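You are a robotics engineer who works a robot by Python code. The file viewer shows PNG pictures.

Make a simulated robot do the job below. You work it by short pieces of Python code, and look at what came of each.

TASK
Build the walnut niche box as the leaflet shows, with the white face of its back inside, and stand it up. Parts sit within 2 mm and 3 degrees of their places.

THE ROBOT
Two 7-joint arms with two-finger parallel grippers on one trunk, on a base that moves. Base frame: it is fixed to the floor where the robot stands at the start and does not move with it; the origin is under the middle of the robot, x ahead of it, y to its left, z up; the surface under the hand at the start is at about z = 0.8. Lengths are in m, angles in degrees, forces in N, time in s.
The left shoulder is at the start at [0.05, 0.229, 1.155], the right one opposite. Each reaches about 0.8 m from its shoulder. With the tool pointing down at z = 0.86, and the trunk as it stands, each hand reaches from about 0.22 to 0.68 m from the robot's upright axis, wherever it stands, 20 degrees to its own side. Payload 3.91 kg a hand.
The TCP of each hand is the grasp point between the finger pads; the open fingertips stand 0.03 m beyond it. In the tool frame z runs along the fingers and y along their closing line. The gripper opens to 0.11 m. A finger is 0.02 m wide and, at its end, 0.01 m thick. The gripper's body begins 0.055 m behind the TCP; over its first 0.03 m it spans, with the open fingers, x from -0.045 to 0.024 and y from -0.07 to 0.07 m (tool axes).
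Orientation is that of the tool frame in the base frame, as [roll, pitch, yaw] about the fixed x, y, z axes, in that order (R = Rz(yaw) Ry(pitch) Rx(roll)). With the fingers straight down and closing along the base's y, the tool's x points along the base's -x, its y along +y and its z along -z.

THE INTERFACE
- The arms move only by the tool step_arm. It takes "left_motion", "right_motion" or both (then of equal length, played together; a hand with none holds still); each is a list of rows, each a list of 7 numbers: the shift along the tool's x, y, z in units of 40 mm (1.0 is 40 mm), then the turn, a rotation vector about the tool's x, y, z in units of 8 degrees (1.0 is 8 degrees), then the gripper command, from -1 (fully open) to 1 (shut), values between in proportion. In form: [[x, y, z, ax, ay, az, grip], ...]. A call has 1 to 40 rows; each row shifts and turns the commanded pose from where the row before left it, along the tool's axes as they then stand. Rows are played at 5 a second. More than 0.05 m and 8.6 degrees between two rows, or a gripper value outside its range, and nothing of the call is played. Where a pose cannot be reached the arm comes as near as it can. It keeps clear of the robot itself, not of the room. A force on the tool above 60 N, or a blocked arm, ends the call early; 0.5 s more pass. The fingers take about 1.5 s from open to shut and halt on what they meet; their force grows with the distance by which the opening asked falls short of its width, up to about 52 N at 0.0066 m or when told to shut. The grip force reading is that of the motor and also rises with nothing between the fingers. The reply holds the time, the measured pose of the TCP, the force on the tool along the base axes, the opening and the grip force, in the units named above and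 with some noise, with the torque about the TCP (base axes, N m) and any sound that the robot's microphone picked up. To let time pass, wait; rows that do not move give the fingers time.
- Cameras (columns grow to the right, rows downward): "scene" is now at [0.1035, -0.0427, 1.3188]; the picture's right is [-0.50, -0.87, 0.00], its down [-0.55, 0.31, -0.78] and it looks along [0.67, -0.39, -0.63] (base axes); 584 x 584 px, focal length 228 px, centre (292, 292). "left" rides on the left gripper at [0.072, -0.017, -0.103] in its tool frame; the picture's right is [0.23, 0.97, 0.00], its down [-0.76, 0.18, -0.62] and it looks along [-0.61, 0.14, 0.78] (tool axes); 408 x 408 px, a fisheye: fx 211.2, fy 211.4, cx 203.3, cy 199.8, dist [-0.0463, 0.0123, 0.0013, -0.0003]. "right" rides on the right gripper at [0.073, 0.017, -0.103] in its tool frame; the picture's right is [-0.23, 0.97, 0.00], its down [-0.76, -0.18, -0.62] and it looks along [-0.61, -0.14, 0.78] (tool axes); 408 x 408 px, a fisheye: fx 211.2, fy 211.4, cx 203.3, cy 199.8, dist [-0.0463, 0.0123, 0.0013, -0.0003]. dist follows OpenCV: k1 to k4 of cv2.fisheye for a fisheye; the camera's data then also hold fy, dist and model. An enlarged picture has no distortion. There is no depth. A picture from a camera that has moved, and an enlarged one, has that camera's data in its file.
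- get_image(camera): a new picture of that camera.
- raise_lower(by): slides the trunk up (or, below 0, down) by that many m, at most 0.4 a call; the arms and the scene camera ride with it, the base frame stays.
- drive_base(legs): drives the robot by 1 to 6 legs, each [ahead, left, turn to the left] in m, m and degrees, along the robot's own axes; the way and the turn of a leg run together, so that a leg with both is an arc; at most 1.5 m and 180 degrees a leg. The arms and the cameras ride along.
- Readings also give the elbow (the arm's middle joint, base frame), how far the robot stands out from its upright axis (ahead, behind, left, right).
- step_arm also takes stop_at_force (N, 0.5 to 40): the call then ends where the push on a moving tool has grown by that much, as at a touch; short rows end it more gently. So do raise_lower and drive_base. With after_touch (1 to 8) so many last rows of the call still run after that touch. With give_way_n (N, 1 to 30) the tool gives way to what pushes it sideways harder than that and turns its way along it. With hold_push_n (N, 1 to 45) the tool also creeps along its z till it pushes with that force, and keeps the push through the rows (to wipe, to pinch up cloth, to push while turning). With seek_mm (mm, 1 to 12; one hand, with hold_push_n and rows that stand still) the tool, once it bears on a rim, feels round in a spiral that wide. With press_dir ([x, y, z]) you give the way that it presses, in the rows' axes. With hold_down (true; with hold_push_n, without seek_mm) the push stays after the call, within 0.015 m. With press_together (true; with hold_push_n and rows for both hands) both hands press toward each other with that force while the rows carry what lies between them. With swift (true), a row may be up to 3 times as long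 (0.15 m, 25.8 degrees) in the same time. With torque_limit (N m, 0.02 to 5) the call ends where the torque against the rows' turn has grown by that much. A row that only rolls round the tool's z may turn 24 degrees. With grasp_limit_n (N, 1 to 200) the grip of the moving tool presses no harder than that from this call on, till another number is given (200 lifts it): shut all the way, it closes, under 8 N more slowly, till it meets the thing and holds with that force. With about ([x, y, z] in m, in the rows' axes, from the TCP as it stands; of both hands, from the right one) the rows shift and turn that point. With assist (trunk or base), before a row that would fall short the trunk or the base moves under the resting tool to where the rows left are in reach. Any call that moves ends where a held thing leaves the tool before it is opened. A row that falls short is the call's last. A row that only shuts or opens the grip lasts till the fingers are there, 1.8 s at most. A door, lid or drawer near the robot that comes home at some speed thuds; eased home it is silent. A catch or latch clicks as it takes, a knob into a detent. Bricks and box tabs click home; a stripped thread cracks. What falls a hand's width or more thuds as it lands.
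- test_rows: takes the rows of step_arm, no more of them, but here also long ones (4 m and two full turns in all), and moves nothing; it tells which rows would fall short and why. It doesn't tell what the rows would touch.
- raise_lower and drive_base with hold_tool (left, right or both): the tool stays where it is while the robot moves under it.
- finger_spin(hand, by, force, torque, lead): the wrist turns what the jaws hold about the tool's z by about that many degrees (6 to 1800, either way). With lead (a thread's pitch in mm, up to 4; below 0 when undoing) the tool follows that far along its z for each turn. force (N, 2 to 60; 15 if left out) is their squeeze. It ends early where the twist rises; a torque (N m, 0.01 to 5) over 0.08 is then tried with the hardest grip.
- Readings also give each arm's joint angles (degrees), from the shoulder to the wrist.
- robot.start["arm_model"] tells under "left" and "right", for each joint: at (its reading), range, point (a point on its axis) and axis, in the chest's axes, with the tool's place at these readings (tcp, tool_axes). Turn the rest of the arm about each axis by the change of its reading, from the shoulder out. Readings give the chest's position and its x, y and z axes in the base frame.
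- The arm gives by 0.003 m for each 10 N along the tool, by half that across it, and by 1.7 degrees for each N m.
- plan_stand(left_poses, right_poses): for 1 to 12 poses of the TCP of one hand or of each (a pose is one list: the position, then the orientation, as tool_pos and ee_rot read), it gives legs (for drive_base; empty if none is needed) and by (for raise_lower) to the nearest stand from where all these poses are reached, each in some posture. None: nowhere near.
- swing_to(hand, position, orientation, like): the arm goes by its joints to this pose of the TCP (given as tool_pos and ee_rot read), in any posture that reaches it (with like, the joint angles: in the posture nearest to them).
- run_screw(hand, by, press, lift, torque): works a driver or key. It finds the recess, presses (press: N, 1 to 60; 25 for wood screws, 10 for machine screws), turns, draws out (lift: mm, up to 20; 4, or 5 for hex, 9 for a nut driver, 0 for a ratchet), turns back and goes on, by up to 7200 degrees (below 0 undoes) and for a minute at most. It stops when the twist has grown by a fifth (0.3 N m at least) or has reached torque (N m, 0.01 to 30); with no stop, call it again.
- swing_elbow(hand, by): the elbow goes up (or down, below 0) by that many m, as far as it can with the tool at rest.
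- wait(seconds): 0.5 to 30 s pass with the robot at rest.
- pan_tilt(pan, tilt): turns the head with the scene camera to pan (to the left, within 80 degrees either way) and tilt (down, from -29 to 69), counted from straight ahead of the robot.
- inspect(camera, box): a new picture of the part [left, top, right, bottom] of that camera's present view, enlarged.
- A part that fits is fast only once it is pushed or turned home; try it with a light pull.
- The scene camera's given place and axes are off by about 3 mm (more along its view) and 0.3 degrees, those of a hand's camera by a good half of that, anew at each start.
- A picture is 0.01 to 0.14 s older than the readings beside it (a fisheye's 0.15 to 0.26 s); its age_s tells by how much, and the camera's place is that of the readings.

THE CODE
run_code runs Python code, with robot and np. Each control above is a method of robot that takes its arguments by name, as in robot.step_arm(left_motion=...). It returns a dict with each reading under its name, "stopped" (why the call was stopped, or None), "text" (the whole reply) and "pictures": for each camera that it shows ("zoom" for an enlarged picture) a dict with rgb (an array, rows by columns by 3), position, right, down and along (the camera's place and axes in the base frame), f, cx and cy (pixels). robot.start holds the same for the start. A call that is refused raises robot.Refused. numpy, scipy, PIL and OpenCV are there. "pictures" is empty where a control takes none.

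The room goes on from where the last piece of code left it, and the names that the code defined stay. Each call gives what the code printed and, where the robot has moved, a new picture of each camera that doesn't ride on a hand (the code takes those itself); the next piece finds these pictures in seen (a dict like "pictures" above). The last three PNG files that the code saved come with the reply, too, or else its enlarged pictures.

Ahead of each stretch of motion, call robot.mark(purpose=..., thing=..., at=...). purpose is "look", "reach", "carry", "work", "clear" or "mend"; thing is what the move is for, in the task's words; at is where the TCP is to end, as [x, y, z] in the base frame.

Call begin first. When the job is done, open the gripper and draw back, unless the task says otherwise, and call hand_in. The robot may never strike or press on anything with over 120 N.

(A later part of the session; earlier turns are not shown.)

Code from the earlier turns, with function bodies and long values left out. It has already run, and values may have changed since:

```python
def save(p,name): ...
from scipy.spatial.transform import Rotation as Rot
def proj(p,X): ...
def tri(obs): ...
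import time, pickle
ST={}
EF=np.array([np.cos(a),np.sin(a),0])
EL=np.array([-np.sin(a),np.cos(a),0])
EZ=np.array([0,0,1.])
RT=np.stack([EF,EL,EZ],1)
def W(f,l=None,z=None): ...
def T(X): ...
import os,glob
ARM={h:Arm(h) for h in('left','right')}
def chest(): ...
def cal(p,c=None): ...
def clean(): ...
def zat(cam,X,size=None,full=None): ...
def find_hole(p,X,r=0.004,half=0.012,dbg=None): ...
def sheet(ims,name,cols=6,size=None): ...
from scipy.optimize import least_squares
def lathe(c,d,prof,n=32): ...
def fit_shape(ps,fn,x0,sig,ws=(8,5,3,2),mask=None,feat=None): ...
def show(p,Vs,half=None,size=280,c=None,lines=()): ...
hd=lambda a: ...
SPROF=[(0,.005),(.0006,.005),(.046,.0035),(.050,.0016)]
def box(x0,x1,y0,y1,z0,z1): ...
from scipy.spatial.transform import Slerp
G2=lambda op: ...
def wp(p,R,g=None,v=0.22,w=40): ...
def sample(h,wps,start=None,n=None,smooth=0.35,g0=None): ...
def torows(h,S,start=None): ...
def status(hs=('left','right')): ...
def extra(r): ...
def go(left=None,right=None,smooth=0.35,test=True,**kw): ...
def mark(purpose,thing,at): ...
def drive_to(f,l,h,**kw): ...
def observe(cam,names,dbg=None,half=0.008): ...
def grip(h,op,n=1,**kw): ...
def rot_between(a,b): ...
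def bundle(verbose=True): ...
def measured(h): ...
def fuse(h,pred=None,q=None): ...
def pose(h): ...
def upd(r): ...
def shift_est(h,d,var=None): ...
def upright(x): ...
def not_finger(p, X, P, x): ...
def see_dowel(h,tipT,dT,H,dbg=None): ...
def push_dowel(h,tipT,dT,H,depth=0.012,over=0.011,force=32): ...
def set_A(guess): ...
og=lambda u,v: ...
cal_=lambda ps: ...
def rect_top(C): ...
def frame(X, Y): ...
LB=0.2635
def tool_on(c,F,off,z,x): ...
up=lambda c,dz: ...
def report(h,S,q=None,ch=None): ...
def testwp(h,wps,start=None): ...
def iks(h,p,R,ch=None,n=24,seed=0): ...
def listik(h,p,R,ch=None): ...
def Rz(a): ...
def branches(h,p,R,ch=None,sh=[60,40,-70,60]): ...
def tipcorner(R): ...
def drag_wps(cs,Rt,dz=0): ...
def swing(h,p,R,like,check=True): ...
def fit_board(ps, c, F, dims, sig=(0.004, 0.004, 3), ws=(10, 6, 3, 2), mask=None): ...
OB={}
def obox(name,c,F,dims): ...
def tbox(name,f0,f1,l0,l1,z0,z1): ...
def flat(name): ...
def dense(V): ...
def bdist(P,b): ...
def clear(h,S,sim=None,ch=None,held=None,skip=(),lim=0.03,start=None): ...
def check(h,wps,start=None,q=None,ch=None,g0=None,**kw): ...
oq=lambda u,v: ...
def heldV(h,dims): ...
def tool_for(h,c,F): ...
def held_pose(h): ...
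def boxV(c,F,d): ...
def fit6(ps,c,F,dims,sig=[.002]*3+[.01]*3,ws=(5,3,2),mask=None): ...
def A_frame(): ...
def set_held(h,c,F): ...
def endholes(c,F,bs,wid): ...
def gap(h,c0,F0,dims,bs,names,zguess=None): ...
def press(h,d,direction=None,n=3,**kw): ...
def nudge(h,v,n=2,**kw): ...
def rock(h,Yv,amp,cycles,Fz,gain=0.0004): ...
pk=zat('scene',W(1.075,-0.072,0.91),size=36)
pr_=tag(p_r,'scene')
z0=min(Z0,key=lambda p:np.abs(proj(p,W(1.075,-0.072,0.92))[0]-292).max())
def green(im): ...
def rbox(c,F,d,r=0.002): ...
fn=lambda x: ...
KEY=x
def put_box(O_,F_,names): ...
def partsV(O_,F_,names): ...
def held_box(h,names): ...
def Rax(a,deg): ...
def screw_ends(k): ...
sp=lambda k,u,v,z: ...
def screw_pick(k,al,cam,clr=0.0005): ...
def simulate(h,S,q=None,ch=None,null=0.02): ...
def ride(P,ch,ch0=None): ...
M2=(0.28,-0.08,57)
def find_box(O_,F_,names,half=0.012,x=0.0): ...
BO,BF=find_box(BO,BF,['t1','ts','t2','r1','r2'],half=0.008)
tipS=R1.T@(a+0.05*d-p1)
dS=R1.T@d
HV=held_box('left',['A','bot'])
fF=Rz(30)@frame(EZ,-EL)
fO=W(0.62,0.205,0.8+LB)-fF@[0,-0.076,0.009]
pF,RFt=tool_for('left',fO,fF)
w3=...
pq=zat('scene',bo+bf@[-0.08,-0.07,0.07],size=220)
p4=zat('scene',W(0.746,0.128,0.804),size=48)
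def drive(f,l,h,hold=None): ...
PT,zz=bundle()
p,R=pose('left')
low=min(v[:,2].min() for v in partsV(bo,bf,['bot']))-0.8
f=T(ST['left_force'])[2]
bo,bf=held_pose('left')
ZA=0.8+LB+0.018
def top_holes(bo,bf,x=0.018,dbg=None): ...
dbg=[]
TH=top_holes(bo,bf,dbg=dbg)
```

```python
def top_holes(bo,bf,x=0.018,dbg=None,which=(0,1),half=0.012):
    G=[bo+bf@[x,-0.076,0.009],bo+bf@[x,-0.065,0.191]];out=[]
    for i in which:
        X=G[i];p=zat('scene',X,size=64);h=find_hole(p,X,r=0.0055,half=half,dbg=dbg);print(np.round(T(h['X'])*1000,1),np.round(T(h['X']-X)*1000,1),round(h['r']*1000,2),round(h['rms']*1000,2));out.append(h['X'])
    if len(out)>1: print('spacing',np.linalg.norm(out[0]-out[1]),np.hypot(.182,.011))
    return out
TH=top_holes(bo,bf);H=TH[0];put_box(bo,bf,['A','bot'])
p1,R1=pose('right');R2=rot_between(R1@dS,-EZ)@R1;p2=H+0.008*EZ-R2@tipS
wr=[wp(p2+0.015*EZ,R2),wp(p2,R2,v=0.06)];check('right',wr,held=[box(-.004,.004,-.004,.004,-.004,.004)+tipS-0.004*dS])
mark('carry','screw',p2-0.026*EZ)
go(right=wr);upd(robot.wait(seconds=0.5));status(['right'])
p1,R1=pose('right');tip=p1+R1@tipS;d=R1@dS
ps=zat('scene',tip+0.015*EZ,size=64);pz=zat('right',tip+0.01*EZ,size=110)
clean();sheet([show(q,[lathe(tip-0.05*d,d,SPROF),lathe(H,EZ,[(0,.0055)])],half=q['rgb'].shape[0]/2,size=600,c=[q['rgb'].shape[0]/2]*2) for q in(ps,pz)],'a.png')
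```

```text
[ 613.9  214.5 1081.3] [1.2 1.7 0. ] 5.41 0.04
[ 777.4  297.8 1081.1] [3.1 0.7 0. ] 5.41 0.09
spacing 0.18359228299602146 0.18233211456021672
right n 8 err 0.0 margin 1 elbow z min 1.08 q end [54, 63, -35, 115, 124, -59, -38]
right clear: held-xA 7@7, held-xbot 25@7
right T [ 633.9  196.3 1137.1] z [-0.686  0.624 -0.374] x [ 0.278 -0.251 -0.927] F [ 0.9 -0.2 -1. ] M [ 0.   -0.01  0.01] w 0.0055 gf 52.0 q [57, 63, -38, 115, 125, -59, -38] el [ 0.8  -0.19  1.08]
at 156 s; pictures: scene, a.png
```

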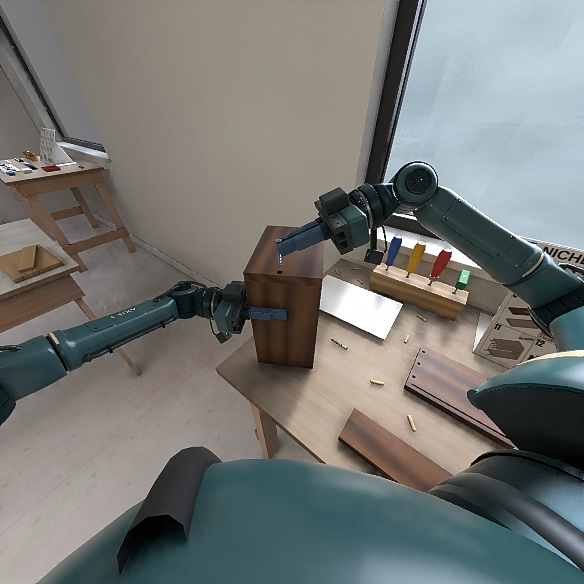

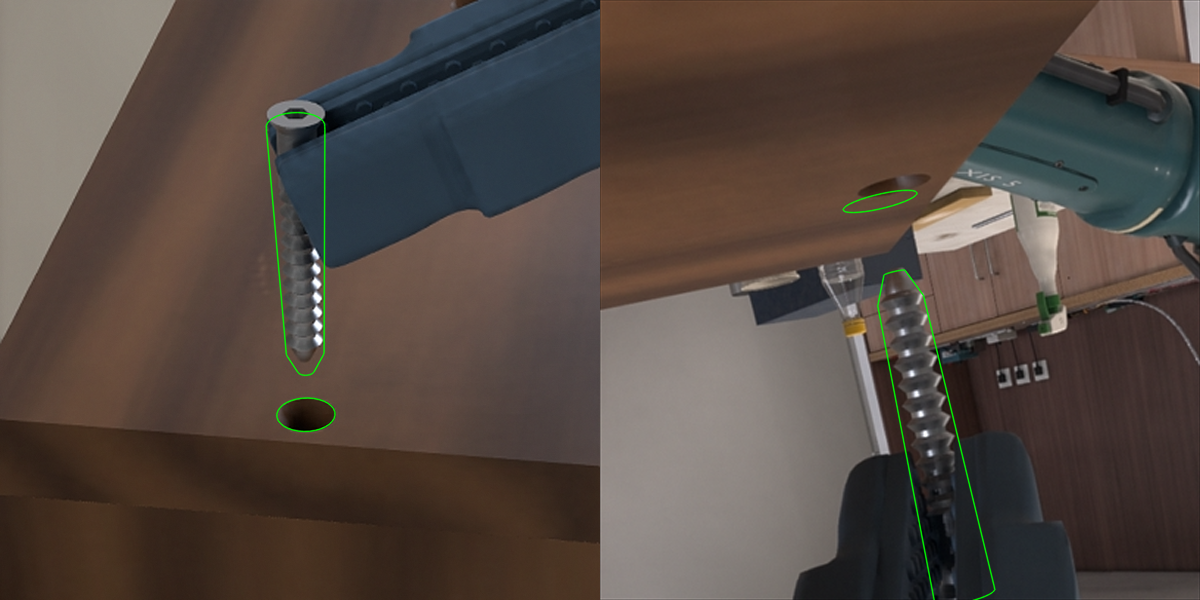

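```python
def relsolve(views,tip,H):
    # views: (picture, tip pixel, hole pixel); returns the true tip - hole
    def res(x):
        out=[]
        for p,a,b in views:
            s=np.linalg.norm(tip-p['position'])/p['f']*1000
            out+=list(((proj(p,tip+x/1000)[0]-proj(p,H)[0])-(np.array(a)-np.array(b)))*s)
        return np.array(out)
    s=least_squares(res,np.zeros(3));print('residual mm',np.round(s.fun,2));return tip+s.x/1000-H
k1=584/600;k2=408/600
rel=relsolve([(ps,np.array([305,363])*k1,np.array([306,414.5])*k1),(pz,np.array([294,271])*k2,np.array([294.5,186.5])*k2)],tip,H);print(np.round(T(rel)*1000,1),np.round(T(tip-H)*1000,1))
p2=p1-rel
mark('work','screw',p2-0.018*EZ)
go(right=[wp(p2+0.004*EZ,R1,v=0.03),wp(p2-0.010*EZ,R1,v=0.025)],smooth=0.1,stop_at_force=5);print(np.round(T(ST['right_force']),1))
if not ST['stopped']: go(right=[wp(p2-0.026*EZ,R1,v=0.012)],smooth=0,stop_at_force=5)
status(['right']);print(np.round(T(pose('right')[0]-p2)*1000,1))
ps=zat('scene',H+0.015*EZ,size=64);clean();save(ps,'a.png')
```

```text
residual mm [-0.07 -0.66  0.23 -0.54]
[ 1.9  1.5 10.8] [ 0.3 -0.2  9.9]
>>  stopped in row 5 (right hand): the force on the tool changed by as much as was asked; the commanded pose now lies on the row's line, as far along as the tool got
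[ 0.4 -0.7 -0.1]
right T [ 632.1  194.9 1119.6] z [-0.688  0.624 -0.37 ] x [ 0.275 -0.248 -0.929] F [ 0.4 -0.7 -0.1] M [-0.05 -0.02  0.  ] w 0.0055 gf 52.9 q [53, 64, -38, 116, 124, -57, -40] el [ 0.8  -0.2   1.08]
[ 0.1  0.  -6.6]
at 158 s; pictures: scene, a.png
```

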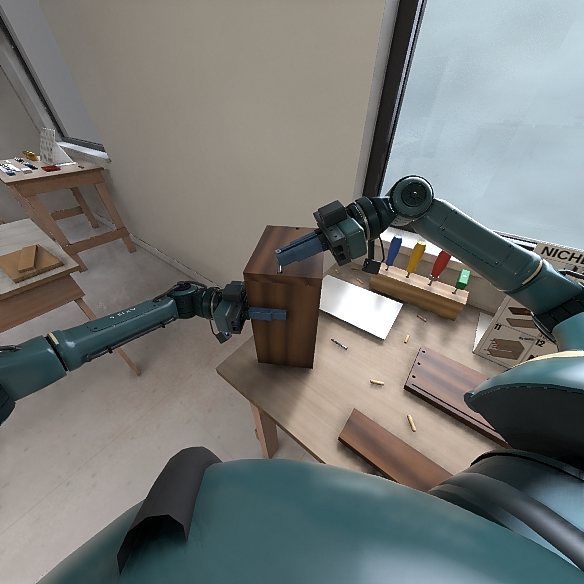

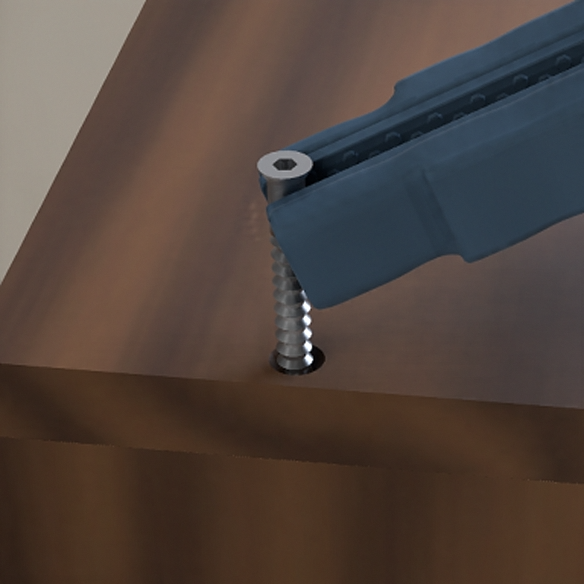

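```python
p3,R3=pose('right');rt=ps['right']*0.0006
go(right=[wp(p3+rt,R3,v=0.005),wp(p3+rt-0.008*EZ,R3,v=0.012)],smooth=0,stop_at_force=12,loaded=True);print(np.round(T(ST['right_force']),1),ST['right_wrist_torque'],np.round(T(measured('right')[0]-p2)*1000,1))
if not ST['stopped']:
    go(right=[wp(p3+rt-0.019*EZ,R3,v=0.012)],smooth=0,stop_at_force=10,loaded=True);print(np.round(T(ST['right_force']),1),np.round(T(measured('right')[0]-p2)*1000,1))
ps=zat('scene',H+0.015*EZ,size=64);clean();save(ps,'a.png')
```

```text
[-0.3 -1.1  0.3] [0.01, 0.01, 0.02] [ -0.   -0.3 -14.7]
>>  stopped in row 5 (right hand): the force on the tool changed by as much as was asked; the commanded pose now lies on the row's line, as far along as the tool got
[ 0.7 -2.   1.1] [  0.5   1.2 -20.5]
at 161 s; pictures: scene, a.png
```

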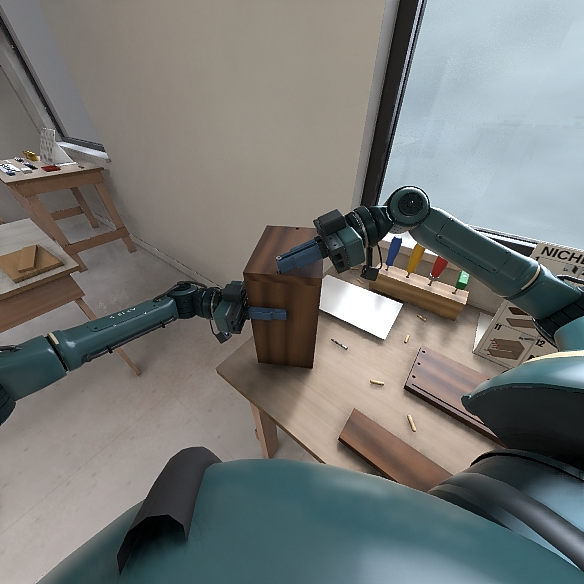

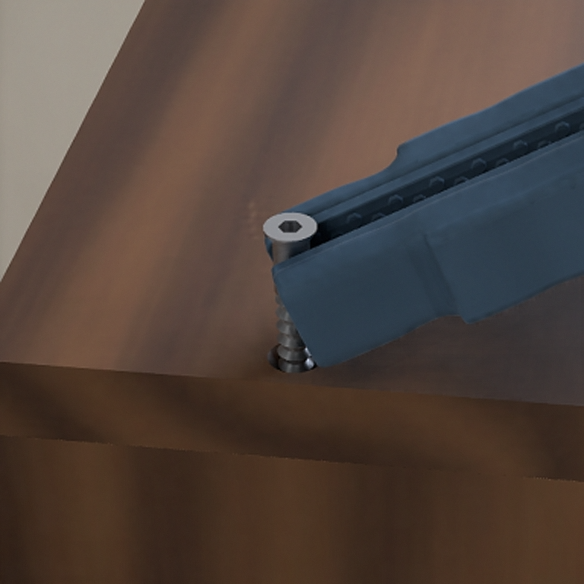

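```python
p3,R3=pose('right');mark('clear','screw',p3-0.06*R3[:,2])
grip('right',0.025)
KC=W(*KEY[:3]);Rk=Rz(KEY[3])@np.stack([EL,np.cross(-EZ,EL),-EZ],1)
OB.pop('key',None);obox('key',KC,Rz(KEY[3])@RT,KEY[4:7]);obox('screw',H+0.015*EZ,RT,[.01,.01,.03])
wr=[wp(p3-0.07*R3[:,2]+0.01*EZ,R3,v=0.12),wp(W(0.85,-0.02,1.08),Slerp([0,1],Rot.from_matrix([R3,Rk]))(0.6).as_matrix()),wp(KC+W(-0.04,0,0.11),Rk,G2(0.10)),wp(KC+0.065*EZ,Rk,v=0.1)]
s=check('right',wr+[wp(KC+0.008*EZ,Rk)]);print(np.round(s['q'][::4]).astype(int));testwp('right',wr+[wp(KC+0.008*EZ,Rk)])
ps=zat('scene',H+0.015*EZ,size=48);clean();save(ps,'a.png')
```

```text
right n 27 err 290.0 margin 0 elbow z min 1.07 q end [84, 72, -86, 46, 90, -87, -172]
right clear: finger-screw 4@0, finger-xA 8@0, finger-key 12@25, finger-sill 20@26, body-drivers 24@26, finger-xbot 26@0, body-xA 26@0
[[  50   65  -36  116  125  -57  -43]
 [  46   73  -27  109  138  -72  -58]
 [  50   70  -25   93  135 -104  -89]
 [  91   79  -75   85  130 -115 -134]
 [ 109   79  -96   76  109 -115 -172]
 [ 104   78  -91   65   89 -105 -172]
 [  95   73  -93   48   90  -92 -172]]
right right hand would fall short: row 3, 4, 5 (row 3: joint 6, 7 at its end (1 is at the shoulder); short by 0.149 m and 42.0 degrees; another posture of the arm reaches the last pose; with assist the robot looks for a place from which the rows are in reach)
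at 161 s; pictures: scene, a.png
```

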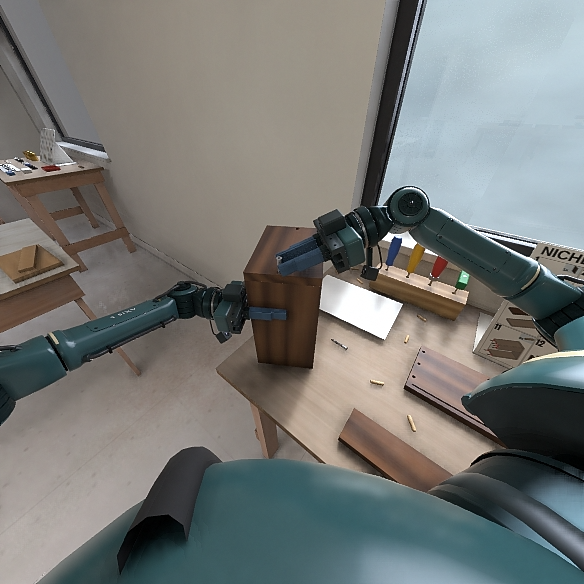

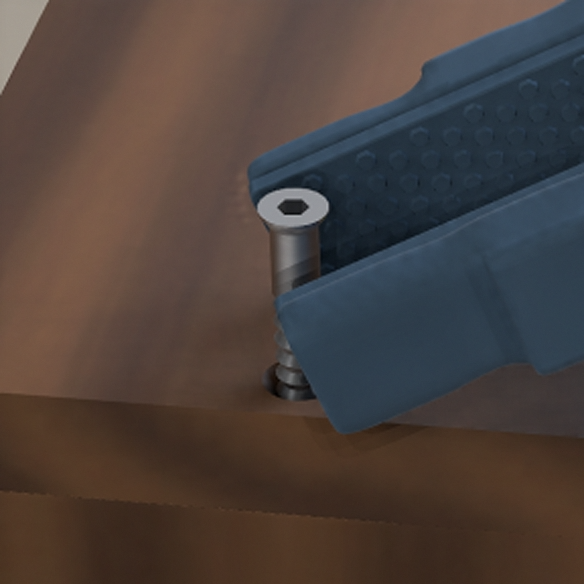

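```python
def ikq(h,p,R,seed,ch=None,null=0.0):
    c,C=ch or chest();q,e=ARM[h].ik(C.T@(p-c),C.T@R,seed,null=null)
    if e>0.002: print('ik short',e,np.round(q))
    return q
def jpose(h,q0,q1,s,ch=None):
    c,C=ch or chest();p,R,_,_=ARM[h].fk(np.array(q0)+(np.array(q1)-np.array(q0))*s);return c+C@p,C@R
pa=p3-0.07*R3[:,2]+0.01*EZ;pb=KC+W(-0.03,0,0.10)
qa=ikq('right',pa,R3,ST['right_joint angles']);qb=ikq('right',pb,Rk,[80,72,-70,55,80,-98,120]);print(np.round(qa),np.round(qb))
wr=[wp(pa,R3,v=0.12)]+[wp(*jpose('right',qa,qb,s),G2(0.025+0.075*s)) for s in(0.25,0.5,0.75)]+[wp(pb,Rk,G2(0.10)),wp(KC+0.065*EZ,Rk,v=0.1)]
print([np.round(T(w['p']),2) for w in wr])
s=check('right',wr+[wp(KC+0.008*EZ,Rk)]);testwp('right',wr+[wp(KC+0.008*EZ,Rk)])
```

```text
[ 48.  73. -30. 113. 136. -64. -49.] [  84.   76.  -68.   58.   80. -104.  128.]
[array([0.68, 0.15, 1.14]), array([0.79, 0.15, 1.1 ]), array([0.89, 0.11, 1.06]), array([0.99, 0.04, 1.03]), array([ 1.04, -0.07,  1.03]), array([ 1.07, -0.07,  0.99])]
right n 38 err 0.0 margin 11 elbow z min 1.07 q end [70, 70, -62, 45, 79, -92, 121]
right clear: finger-screw 4@0, finger-drivers 5@30, finger-xA 8@0, finger-key 12@36, finger-sill 20@37, body-drivers 24@37, finger-xbot 26@0, body-xA 26@0
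right every row is in reach
at 161 s; pictures: scene
```

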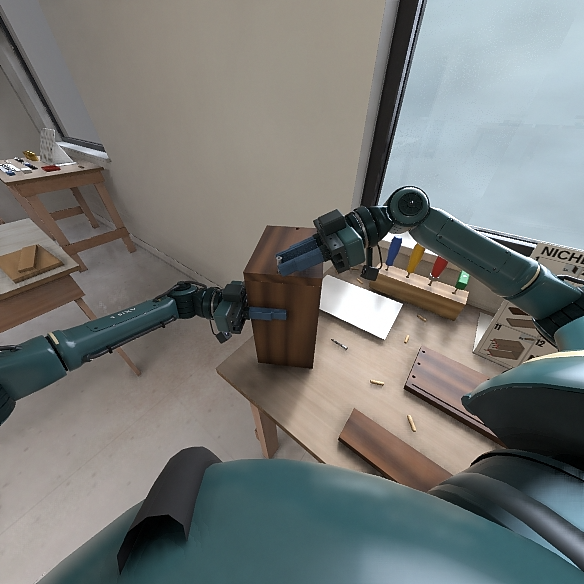

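```python
pts=[W(0.77,0.09,1.10),W(0.85,0.01,1.06),W(0.93,-0.06,1.035)];pb=KC+W(-0.04,-0.005,0.10)
wr=[wp(pa,R3,v=0.12)]+[wp(X,jpose('right',qa,qb,s)[1],G2(0.025+0.075*s)) for X,s in zip(pts,(0.25,0.5,0.75))]+[wp(pb,Rk,G2(0.10)),wp(KC+0.06*EZ,Rk,v=0.1)]
s=check('right',wr)
mark('reach','hex key',KC+0.008*EZ)
go(right=wr);upd(robot.wait(seconds=0.5));status(['right'])
pz=zat('right',KC,size=150);ps=zat('scene',KC,size=48)
fnk=lambda x:rbox(W(*x[:3]),Rz(x[3])@RT,x[4:7])
clean();sheet([show(q,[fnk(KEY)],half=q['rgb'].shape[0]/2,size=600,c=[q['rgb'].shape[0]/2]*2) for q in(ps,pz)],'a.png')
```

```text
right n 37 err 0.0 margin 14 elbow z min 1.07 q end [-52, 119, 16, 45, 131, -77, 115]
right clear: finger-screw 4@0, finger-xA 8@0, finger-drivers 21@30, finger-key 22@36, finger-xbot 26@0, body-xA 26@0
right T [1072.1  -73.9  987.3] z [-0.002  0.001 -1.   ] x [-0.013  1.     0.001] F [-0.2  0.  -0.3] M [ 0.02 -0.01  0.01] w 0.1007 gf 0.0 q [-50, 124, 4, 45, 143, -74, 112] el [ 0.8  -0.17  1.25]
at 170 s; pictures: scene, a.png
```

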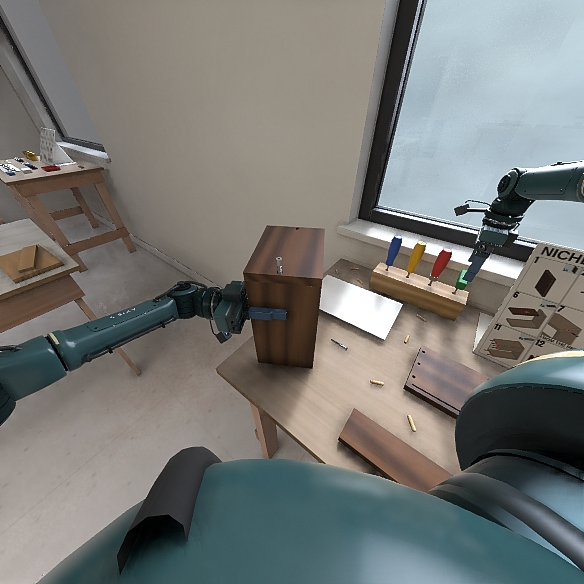

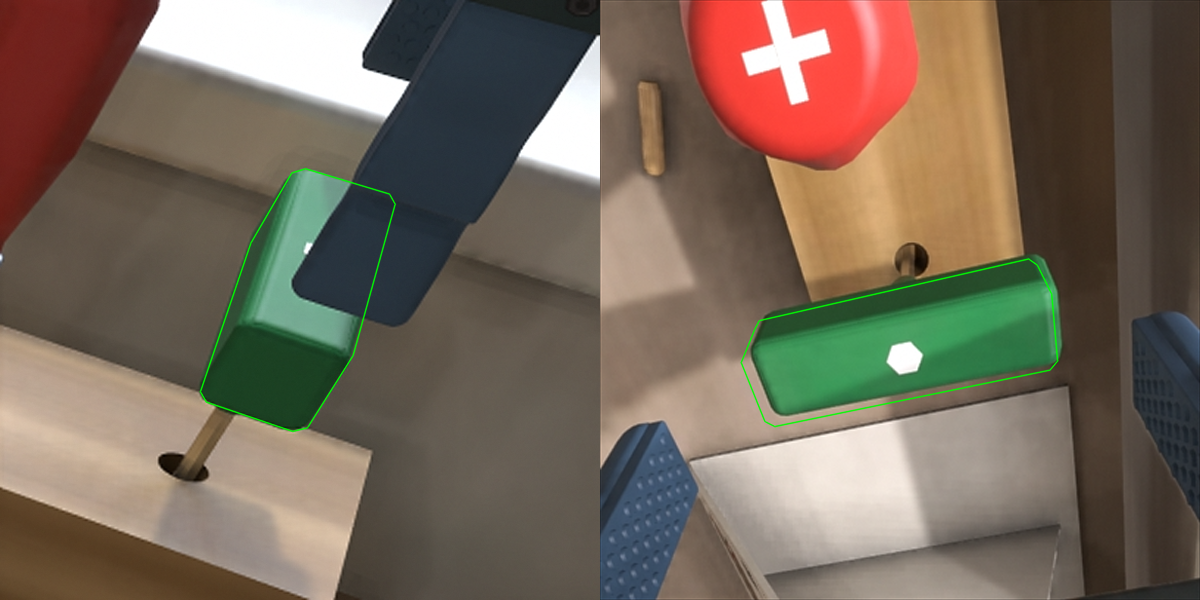

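```python
for q in(pk,pr_,z0): cal(q)
def green_mask(p,X,P,x):
    im=p['rgb'].astype(np.float32);N=im.shape[0];d=P-P.mean(0);u=np.clip((P-6*d/np.linalg.norm(d,axis=1,keepdims=True)).astype(int),0,N-1);v=im[u[:,1],u[:,0]];return ((v[:,1]>1.2*v[:,0])&(v[:,1]>1.1*v[:,2])).astype(float)
fnk=lambda x:rbox(W(*x[:3]),Rz(x[3])@RT,x[4:7])
x,e=fit_shape([pk,pr_,z0,ps,pz],fnk,KEY,[.003,.003,.003,3,.003,.002,.002],ws=(12,8,4,2),feat=green,mask=green_mask);print(np.round(x,4),e)
x2,e=fit_shape([pz],lambda y:fnk(np.r_[y[0],y[1],x[2],y[2],x[4:]]),[x[0],x[1],x[3]],[.003,.003,3],ws=(6,4,2),feat=green);print(np.round(x2,4),e)
KEY=x;KG=W(x2[0],x2[1],x[2]);Rk=Rz(x2[2])@np.stack([EL,np.cross(-EZ,EL),-EZ],1)
print('shaft at hole',T(tri([(ps,186*584/600,470*584/600),(pz,908*0+(908-600)*408/600,252*408/600)])[0]))
sheet([show(q,[fnk(x)],size=330) for q in(pk,ps,pz)],'a.png')
pg=KG+0.004*EZ;top=H+0.0295*EZ
for yaw in(70,100,140):
    Ry=Rz(yaw)@Rk
    wk=[wp(pg,Rk),wp(pg+0.075*EZ,Rk),wp(W(0.86,-0.05,1.06),Rz(yaw*0.4)@Rk),wp(top+0.15*EZ-0.13*EL+0.06*EF,Rz(yaw*0.8)@Rk),wp(top+0.135*EZ,Ry),wp(top+0.085*EZ,Ry)]
    s=check('right',wk);print(np.c_[np.round(s['q']),np.round(s['E']*1000)][::5].astype(int));testwp('right',wk)
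```

```text
[ 1.0755 -0.0719  0.9245  0.5121  0.0747  0.021   0.0247] 0.31177094997146826
[ 1.0754 -0.0711  0.3982] 0.5649937856233963
shaft at hole [ 1.0775 -0.0692  0.8698]
right n 22 err 36.0 margin 0 elbow z min 1.23 q end [-46, 147, 73, 91, 128, -96, 135]
right clear: finger-key 10@2, finger-drivers 19@5, finger-sill 25@2, body-drivers 27@1
[[-52 123   6  46 142 -73 112   0]
 [-19 118  -4  75 123 -75 122   0]
 [  8 124  -4 112 123 -83 129   0]
 [ -6 141  33 102 144 -95 127   0]
 [-45 147  74  89 128 -98 135  36]]
right right hand would fall short: row 5, 6 (row 5: joint 2 at its end (1 is at the shoulder); short by 0.035 m and 4.0 degrees; another posture of the arm reaches the last pose; with assist the robot looks for a place from which the rows are in reach)
right n 22 err 35.1 margin 0 elbow z min 1.23 q end [-46, 147, 73, 91, 127, -97, 105]
right clear: finger-key 10@2, finger-drivers 15@5, finger-sill 25@2, body-drivers 27@1
[[-52 123   6  46 142 -73 112   0]
 [-19 118  -3  75 122 -76 118   0]
 [  9 122  -3 112 122 -85 115   0]
 [ -8 139  36 102 143 -96 106   0]
 [-46 147  75  89 128 -99 105  35]]
right right hand would fall short: row 5, 6 (row 5: joint 2 at its end (1 is at the shoulder); short by 0.034 m and 5.0 degrees; another posture of the arm reaches the last pose; with assist the robot looks for a place from which the rows are in reach)
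right n 24 err 35.3 margin 0 elbow z min 1.22 q end [-46, 147, 74, 91, 127, -97, 65]
right clear: finger-key 10@2, finger-drivers 15@5, finger-sill 25@2, body-drivers 27@1
[[ -52  123    6   46  142  -73  112    0]
 [ -26  118    0   69  124  -76  113    0]
 [  12  117  -14  107  115  -82  102    0]
 [  -3  130   26  109  134  -93   85    0]
 [ -36  147   69   89  134 -102   67    8]]
right right hand would fall short: row 5, 6 (row 5: joint 2 at its end (1 is at the shoulder); short by 0.034 m and 7.0 degrees; another posture of the arm reaches the last pose; with assist the robot looks for a place from which the rows are in reach)
at 170 s; pictures: scene, a.png
```

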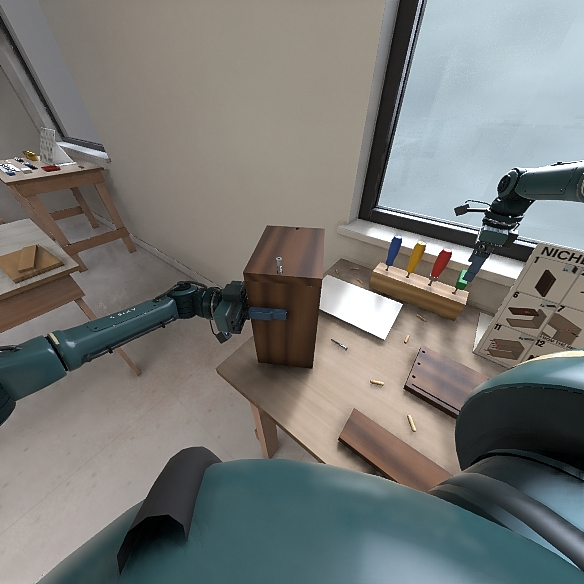

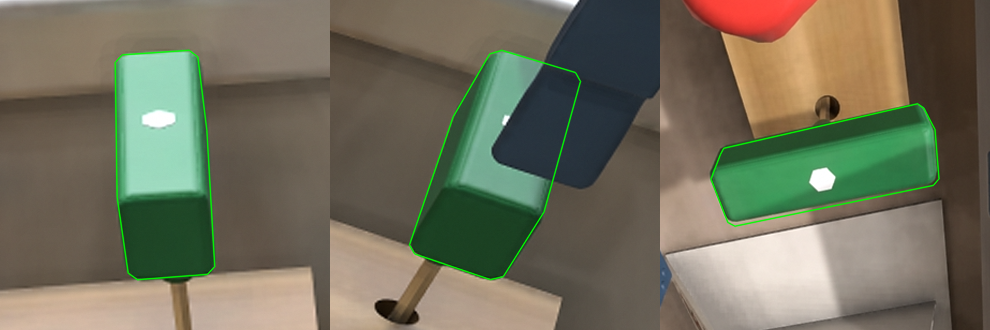

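```python
KEYV=[box(-.0105,.0105,-.0375,.0375,-.008,.017),box(-.003,.003,-.003,.003,.017,.125)]
q_g=ikq('right',pg,Rk,ST['right_joint angles']);rs=np.random.RandomState(1);cands=[];Ry=Rz(130)@Rk
t0=time.time()
def mkpath(v):
    Ra=Rax(hd(v[3]+90),-v[4])@Rz(30)@Rk;Rb=Rax(hd(v[3]+90),-v[8])@Rz(85)@Rk
    return [wp(pg+0.08*EZ,Rk,v=0.1),wp(W(*v[:3]),Ra),wp(W(*v[5:8]),Rb),wp(top+0.14*EZ,Ry)]
for i in range(70):
    v=np.r_[rs.uniform([0.84,-0.12,1.0],[0.95,-0.02,1.06]),rs.uniform(60,150),rs.uniform(0,45),rs.uniform([0.72,0.0,1.1],[0.82,0.08,1.22]),rs.uniform(10,55)]
    s=simulate('right',sample('right',mkpath(v),start=(pg,Rk)),q_g)
    if s['err']<0.002 and s['q'][-1][1]<90: cands.append((v[4]+v[8]+s['travel']/10-s['margin'],v,s))
    if time.time()-t0>40: break
cands.sort(key=lambda c:c[0]);print(i,len(cands))
for c_,v,s in cands[:6]:
    print(np.round(v,2),round(s['travel']),round(s['margin']),np.round(s['q'][-1]))
    S=[(pg,Rk,0.)]+sample('right',mkpath(v),start=(pg,Rk));rows=torows('right',S);print(len(rows),robot.test_rows(right_motion=rows[:40])['text'][:200])
```

```text
69 24
[  0.86  -0.02   1.05 134.18  28.47   0.79   0.04   1.1   25.89] 691 0 [ 123.   28.  -83.   82.  118. -115.   80.]
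26 right hand would fall short: row 25, 26 (row 25: joint 2 at its end (1 is at the shoulder); short by 0.015 m and 3.0 degrees; another posture of the arm reaches the last pose; with assist the robot lo
[  0.93  -0.03   1.05 119.64  12.16   0.75   0.07   1.16  46.1 ] 689 0 [ 123.   28.  -83.   82.  118. -115.   80.]
27 every row is in reach
[  0.94  -0.09   1.   126.16  34.75   0.81   0.07   1.1   20.55] 772 0 [ 123.   28.  -83.   82.  118. -115.   80.]
26 right hand would fall short: row 25, 26 (row 25: joint 2 at its end (1 is at the shoulder); short by 0.015 m and 3.0 degrees; another posture of the arm reaches the last pose; with assist the robot lo
[  0.84  -0.07   1.   145.61  40.74   0.8    0.07   1.12  17.1 ] 785 0 [ 128.   28.  -91.   82.  122. -111.   77.]
27 right hand would fall short: row 26, 27 (row 26: joint 2 at its end (1 is at the shoulder); short by 0.018 m and 3.0 degrees; another posture of the arm reaches the last pose; with assist the robot lo
[  0.86  -0.09   1.03 127.94  20.87   0.73   0.03   1.16  40.32] 761 0 [ 123.   28.  -83.   82.  118. -115.   80.]
27 right hand would fall short: row 26, 27 (row 26: joint 2 at its end (1 is at the shoulder); short by 0.013 m and 3.0 degrees; another posture of the arm reaches the last pose; with assist the robot lo
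[  0.91  -0.09   1.03 139.73  16.08   0.81   0.05   1.1   51.82] 697 0 [ 125.   28.  -86.   82.  119. -113.   79.]
28 every row is in reach
at 170 s; pictures: scene
```

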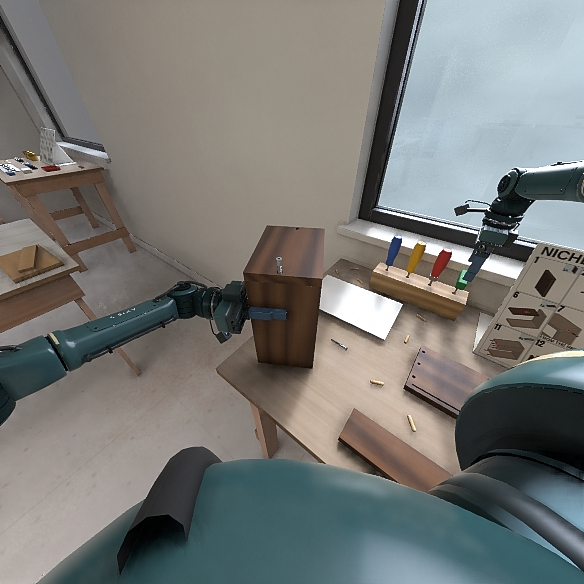

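```python
vK=cands[5][1]
mark('reach','hex key',pg)
go(right=[wp(pg,Rk,v=0.08)]);print(np.round(T(ST['right_force']),1));grip('right',None,grasp_limit_n=200);status(['right'])
PKEY=pose('right');OB.pop('key',None)
mark('carry','hex key',top+0.13*EZ)
go(right=[wp(pg+0.085*EZ,Rk,v=0.08)]);upd(robot.wait(seconds=0.5));status(['right'])
p1,R1=pose('right');ps=zat('scene',p1-0.06*EZ,size=64);pz=zat('right',p1-0.07*EZ,size=110)
L_=[np.array([p1+R1[:,2]*0.02,p1+R1[:,2]*0.12])]
clean();sheet([show(q,[],half=q['rgb'].shape[0]/2,size=600,c=[q['rgb'].shape[0]/2]*2,lines=L_) for q in(ps,pz)],'a.png')
```

```text
[-0.8 -1.  -0.3]
right T [1074.9  -70.8  927.9] z [ 0.001 -0.003 -1.   ] x [-0.004  1.    -0.003] F [ 0.2 -0.   0.5] M [0.04 0.02 0.04] w 0.0751 gf 51.6 q [-62, 122, 11, 44, 143, -68, 112] el [ 0.8  -0.17  1.21]
right T [1075.5  -71.2 1013.7] z [ 0.001  0.001 -1.   ] x [-0.003  1.     0.001] F [ 0.  -0.8 -0.5] M [0.   0.   0.01] w 0.0751 gf 51.8 q [-50, 123, 9, 42, 139, -79, 113] el [ 0.8  -0.18  1.25]
at 176 s; pictures: scene, a.png
```

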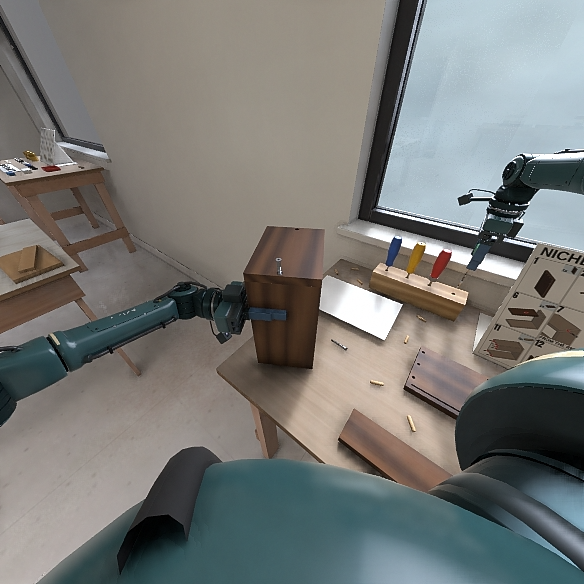

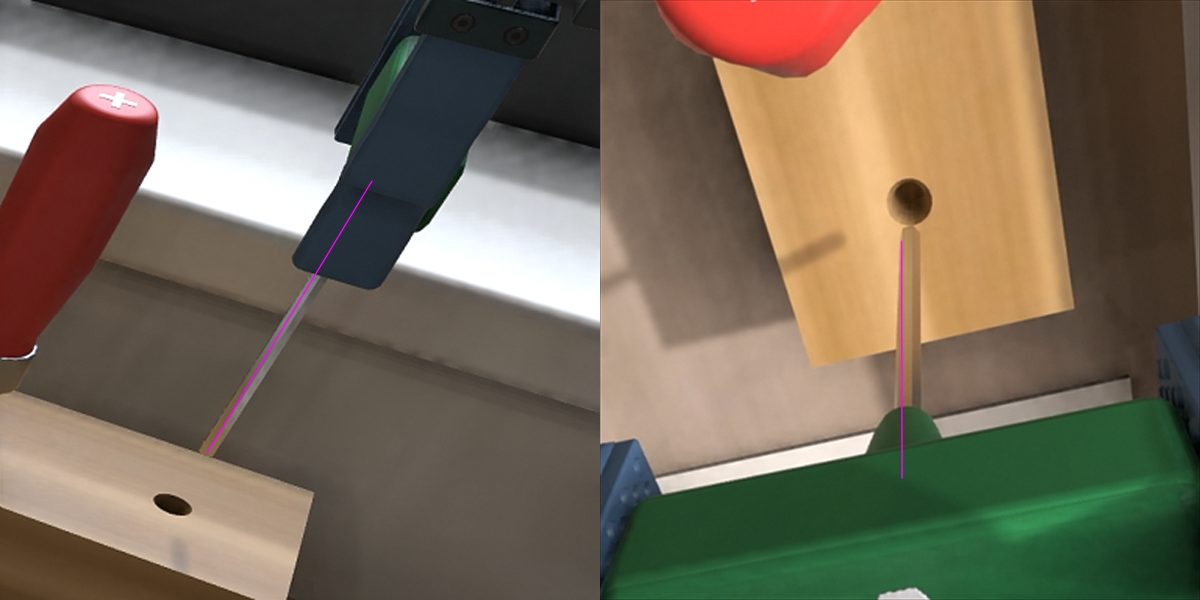

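```python
X,e=tri([(ps,206*k1,455*k1),(pz,309*k2,229*k2)]);tipK=R1.T@(X-p1);print(tipK,e)
wk=mkpath(vK)[1:];wk[-1]=wp(top+(tipK[2]+0.018)*EZ,Ry)
KEYV=[box(-.0105,.0105,-.0375,.0375,-.008,.017),box(-.003,.003,-.003,.003,.017,tipK[2])]
s=check('right',wk,held=KEYV)
print(robot.test_rows(right_motion=torows('right',sample('right',wk)))['text'])
```

```text
[0.0006 0.0021 0.1221] [0.0008812048510845836, 0.0008812048510846941]
right n 23 err 0.0 margin 0 elbow z min 1.11 q end [125, 28, -86, 82, 119, -113, 79]
right clear: held-xA -8@17, held-xbot 6@17, held-screw 10@20, held-rack 23@0
every row is in reach
at 176 s; pictures: scene
```

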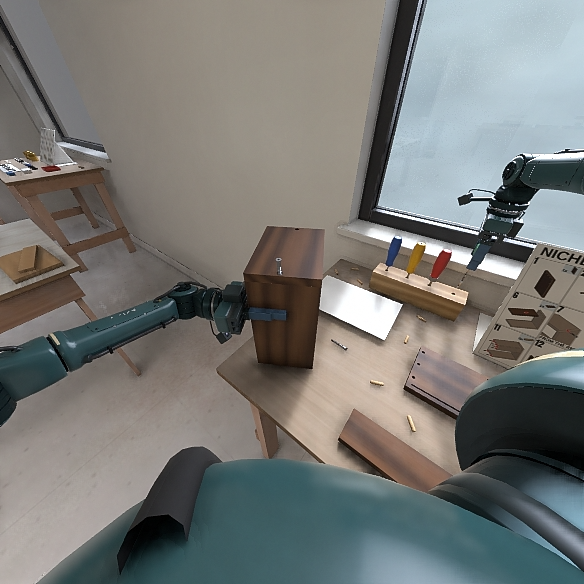

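```python
Rc=Slerp([0,1],Rot.from_matrix([wk[1]['R'],Ry]))(0.45).as_matrix()
wk2=[wk[0],wk[1],wp(W(0.74,0.10,1.235),Rc),wp(top+(tipK[2]+0.025)*EZ,Ry),wp(top+(tipK[2]+0.014)*EZ,Ry,v=0.05)]
s=check('right',wk2,held=KEYV)
t=robot.test_rows(right_motion=torows('right',sample('right',wk2)))['text'];print(t)
```

```text
right n 24 err 0.0 margin 0 elbow z min 1.11 q end [124, 28, -86, 83, 119, -113, 79]
right clear: held-screw 14@23, held-rack 23@0
every row is in reach
at 176 s; pictures: scene
```

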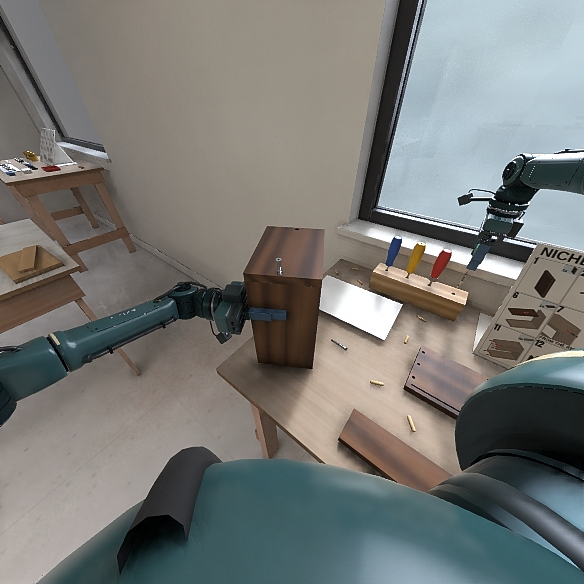

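```python
mark('carry','hex key',wk2[-1]['p'])
go(right=wk2);upd(robot.wait(seconds=0.5));status()
p1,R1=pose('right');tip=p1+R1@tipK
ps=zat('scene',top+0.005*EZ,size=48);pz=zat('right',top+0.005*EZ,size=56)
L_=[np.array([tip-R1[:,2]*0.03,tip])]
clean();sheet([show(q,[lathe(top,EZ,[(0,.005)])],half=q['rgb'].shape[0]/2,size=600,c=[q['rgb'].shape[0]/2]*2,lines=L_) for q in(ps,pz)],'a.png')
```

```text
left T [604.2 227.3 987.5] z [ 0.508 -0.861  0.004] x [ 0.004 -0.002 -1.   ] F [-0.8  1.1 -1.1] M [ 0.11  0.49 -0.1 ] w 0.0177 gf 51.8 q [72, 15, -92, 68, -7, 63, 76] el [0.22 0.36 1.05]
right T [ 612.8  213.7 1245.7] z [ 0.003 -0.002 -1.   ] x [-0.759 -0.651 -0.001] F [-0.4  0.4 -0.6] M [-0.    0.01  0.02] w 0.0751 gf 51.9 q [125, 28, -86, 83, 120, -113, 79] el [ 0.73 -0.03  1.31]
at 182 s; pictures: scene, a.png
```

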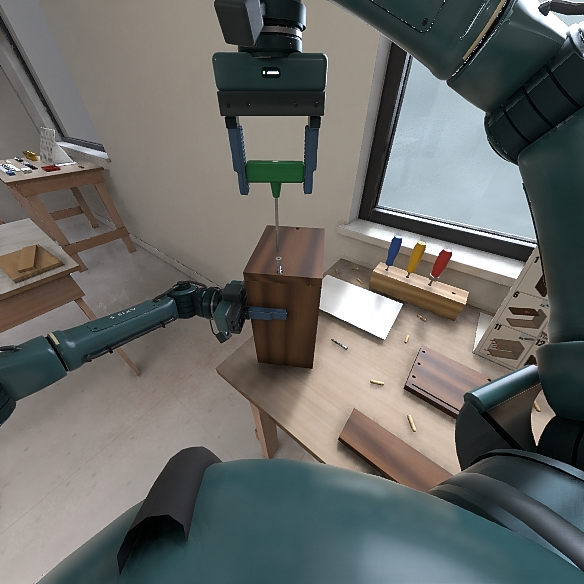

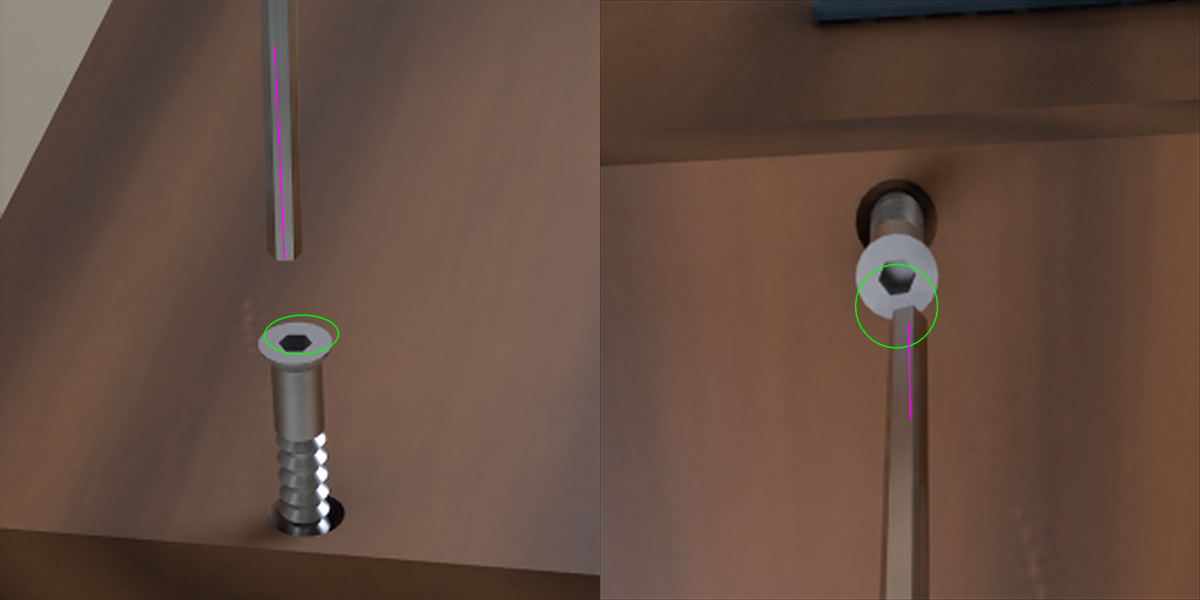

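```python
rel=relsolve([(ps,np.array([284.5,252.5])*k1,np.array([295,343])*k1),(pz,np.array([309,323])*k2,np.array([297,277])*k2)],tip,top);print(np.round(T(rel)*1000,1))
Xt,e1=tri([(ps,284.5*k1,252.5*k1),(pz,309*k2,323*k2)]);Xs,e2=tri([(ps,295*k1,343*k1),(pz,297*k2,277*k2)]);print(T(Xt-Xs)*1000,R1.T@(Xt-p1),T(Xs-H),e1,e2)
mark('work','screw',p1-rel+0.005*EZ)
r=upd(robot.swing_elbow(hand='right',by=0.04));extra(r)
Rv=rot_between(R1[:,2],-EZ)@R1
go(right=[wp(tip-rel+0.005*EZ-Rv@tipK,Rv,v=0.02)]);upd(robot.wait(seconds=0.5));status(['right'])
ps=zat('scene',top+0.005*EZ,size=32);pz=zat('right',top+0.005*EZ,size=40)
clean();sheet([ps['rgb'],pz['rgb']],'a.png',size=600)
```

```text
residual mm [-0.1   0.01 -0.09  0.03]
[ 0.4  1.7 13. ]
[ 0.4968  1.7286 12.8719] [0.001  0.0022 0.121 ] [-0.0034 -0.0018  0.0305] [0.00010556531426581468, 0.00010556531426586763] [2.7873853215194825e-05, 2.7873853215125263e-05]
right T [ 612.8  211.7 1237.8] z [ 0.    -0.002 -1.   ] x [-0.76  -0.65   0.001] F [ 0.1 -0.  -0.7] M [-0.03 -0.03  0.  ] w 0.0751 gf 52.0 q [136, 28, -104, 85, 129, -103, 74] el [ 0.72 -0.06  1.35]
at 184 s; pictures: scene, a.png
```

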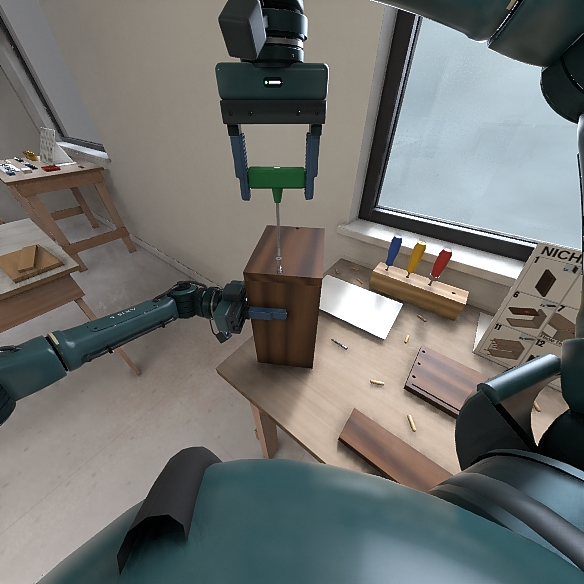

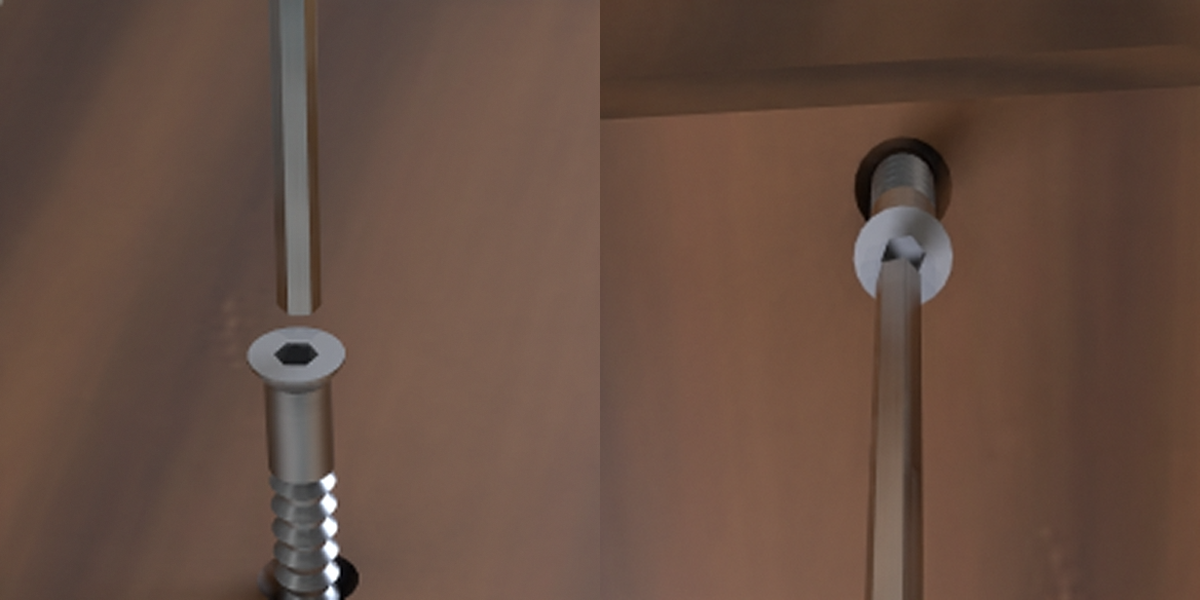

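```python
tipK=np.array([0.001,0.0022,0.121])
mark('work','screw',pose('right')[0]-0.036*EZ)
r=upd(robot.run_screw(hand='right',by=1800,press=25,lift=5,torque=2.5));extra(r);fuse('right');status();print(ST['time_s'])
ps=zat('scene',H+0.015*EZ,size=48);clean();save(ps,'a.png')
```

```text
>>  turned: 732.0
left T [604.2 227.3 987.5] z [ 0.508 -0.861  0.004] x [ 0.004 -0.002 -1.   ] F [ 0.   0.9 -4.3] M [-0.22  0.31 -0.04] w 0.0177 gf 51.9 q [72, 15, -91, 68, -7, 63, 76] el [0.22 0.36 1.05]
right T [ 612.9  211.3 1230.3] z [-0.012 -0.002 -1.   ] x [-0.707  0.707  0.007] F [-0.5  0.1 -1.5] M [ 0.   -0.01  0.02] w 0.0751 gf 51.8 q [151, 22, -129, 86, 145, -90, 147] el [ 0.67 -0.09  1.4 ]
245.8
at 246 s; pictures: scene, a.png
```

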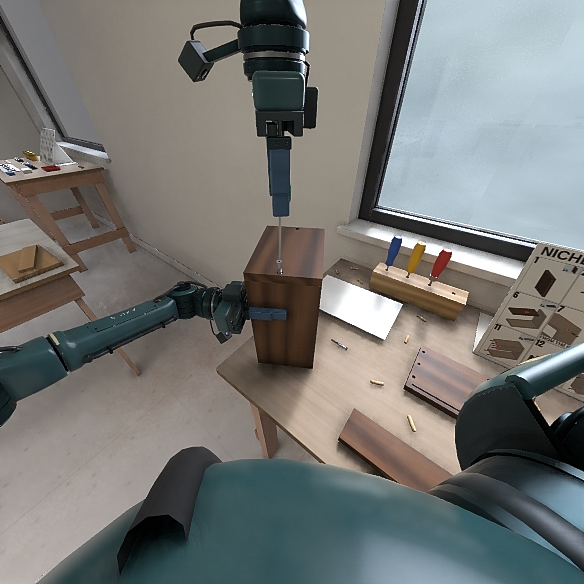

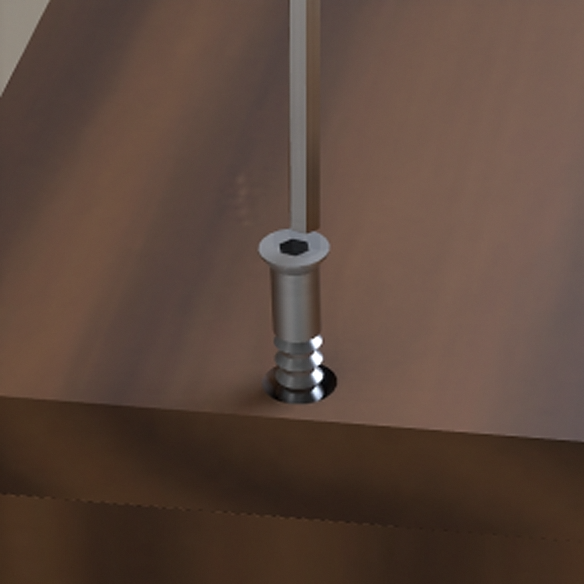

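```python
print(r['text'][-300:])
X0=H+0.024*EZ;ps=zat('scene',X0,size=32);pz=zat('right',X0,size=40)
p1,R1=pose('right');tip=p1+R1@tipK
clean();sheet([show(q,[],half=q['rgb'].shape[0]/2,size=600,c=[q['rgb'].shape[0]/2]*2,lines=[np.array([tip-R1[:,2]*0.02,tip])]) for q in(ps,pz)],'a.png')
```

```text
nk travel left (down, up): [-0.372, 0.131]
robot x, y, heading: [0.2172, -0.1937, 33.1]
stands out: [0.574, 0.295, 0.35, 0.404]
chest position: [0.2205, -0.1926, 1.151]
chest axes: [[0.838, 0.5457, -0.0004], [-0.5457, 0.838, 0.0002], [0.0004, 0.0001, 1.0]]
head pan, tilt: [-20.0, 40.1]
turned: 732.0
at 246 s; pictures: a.png
```

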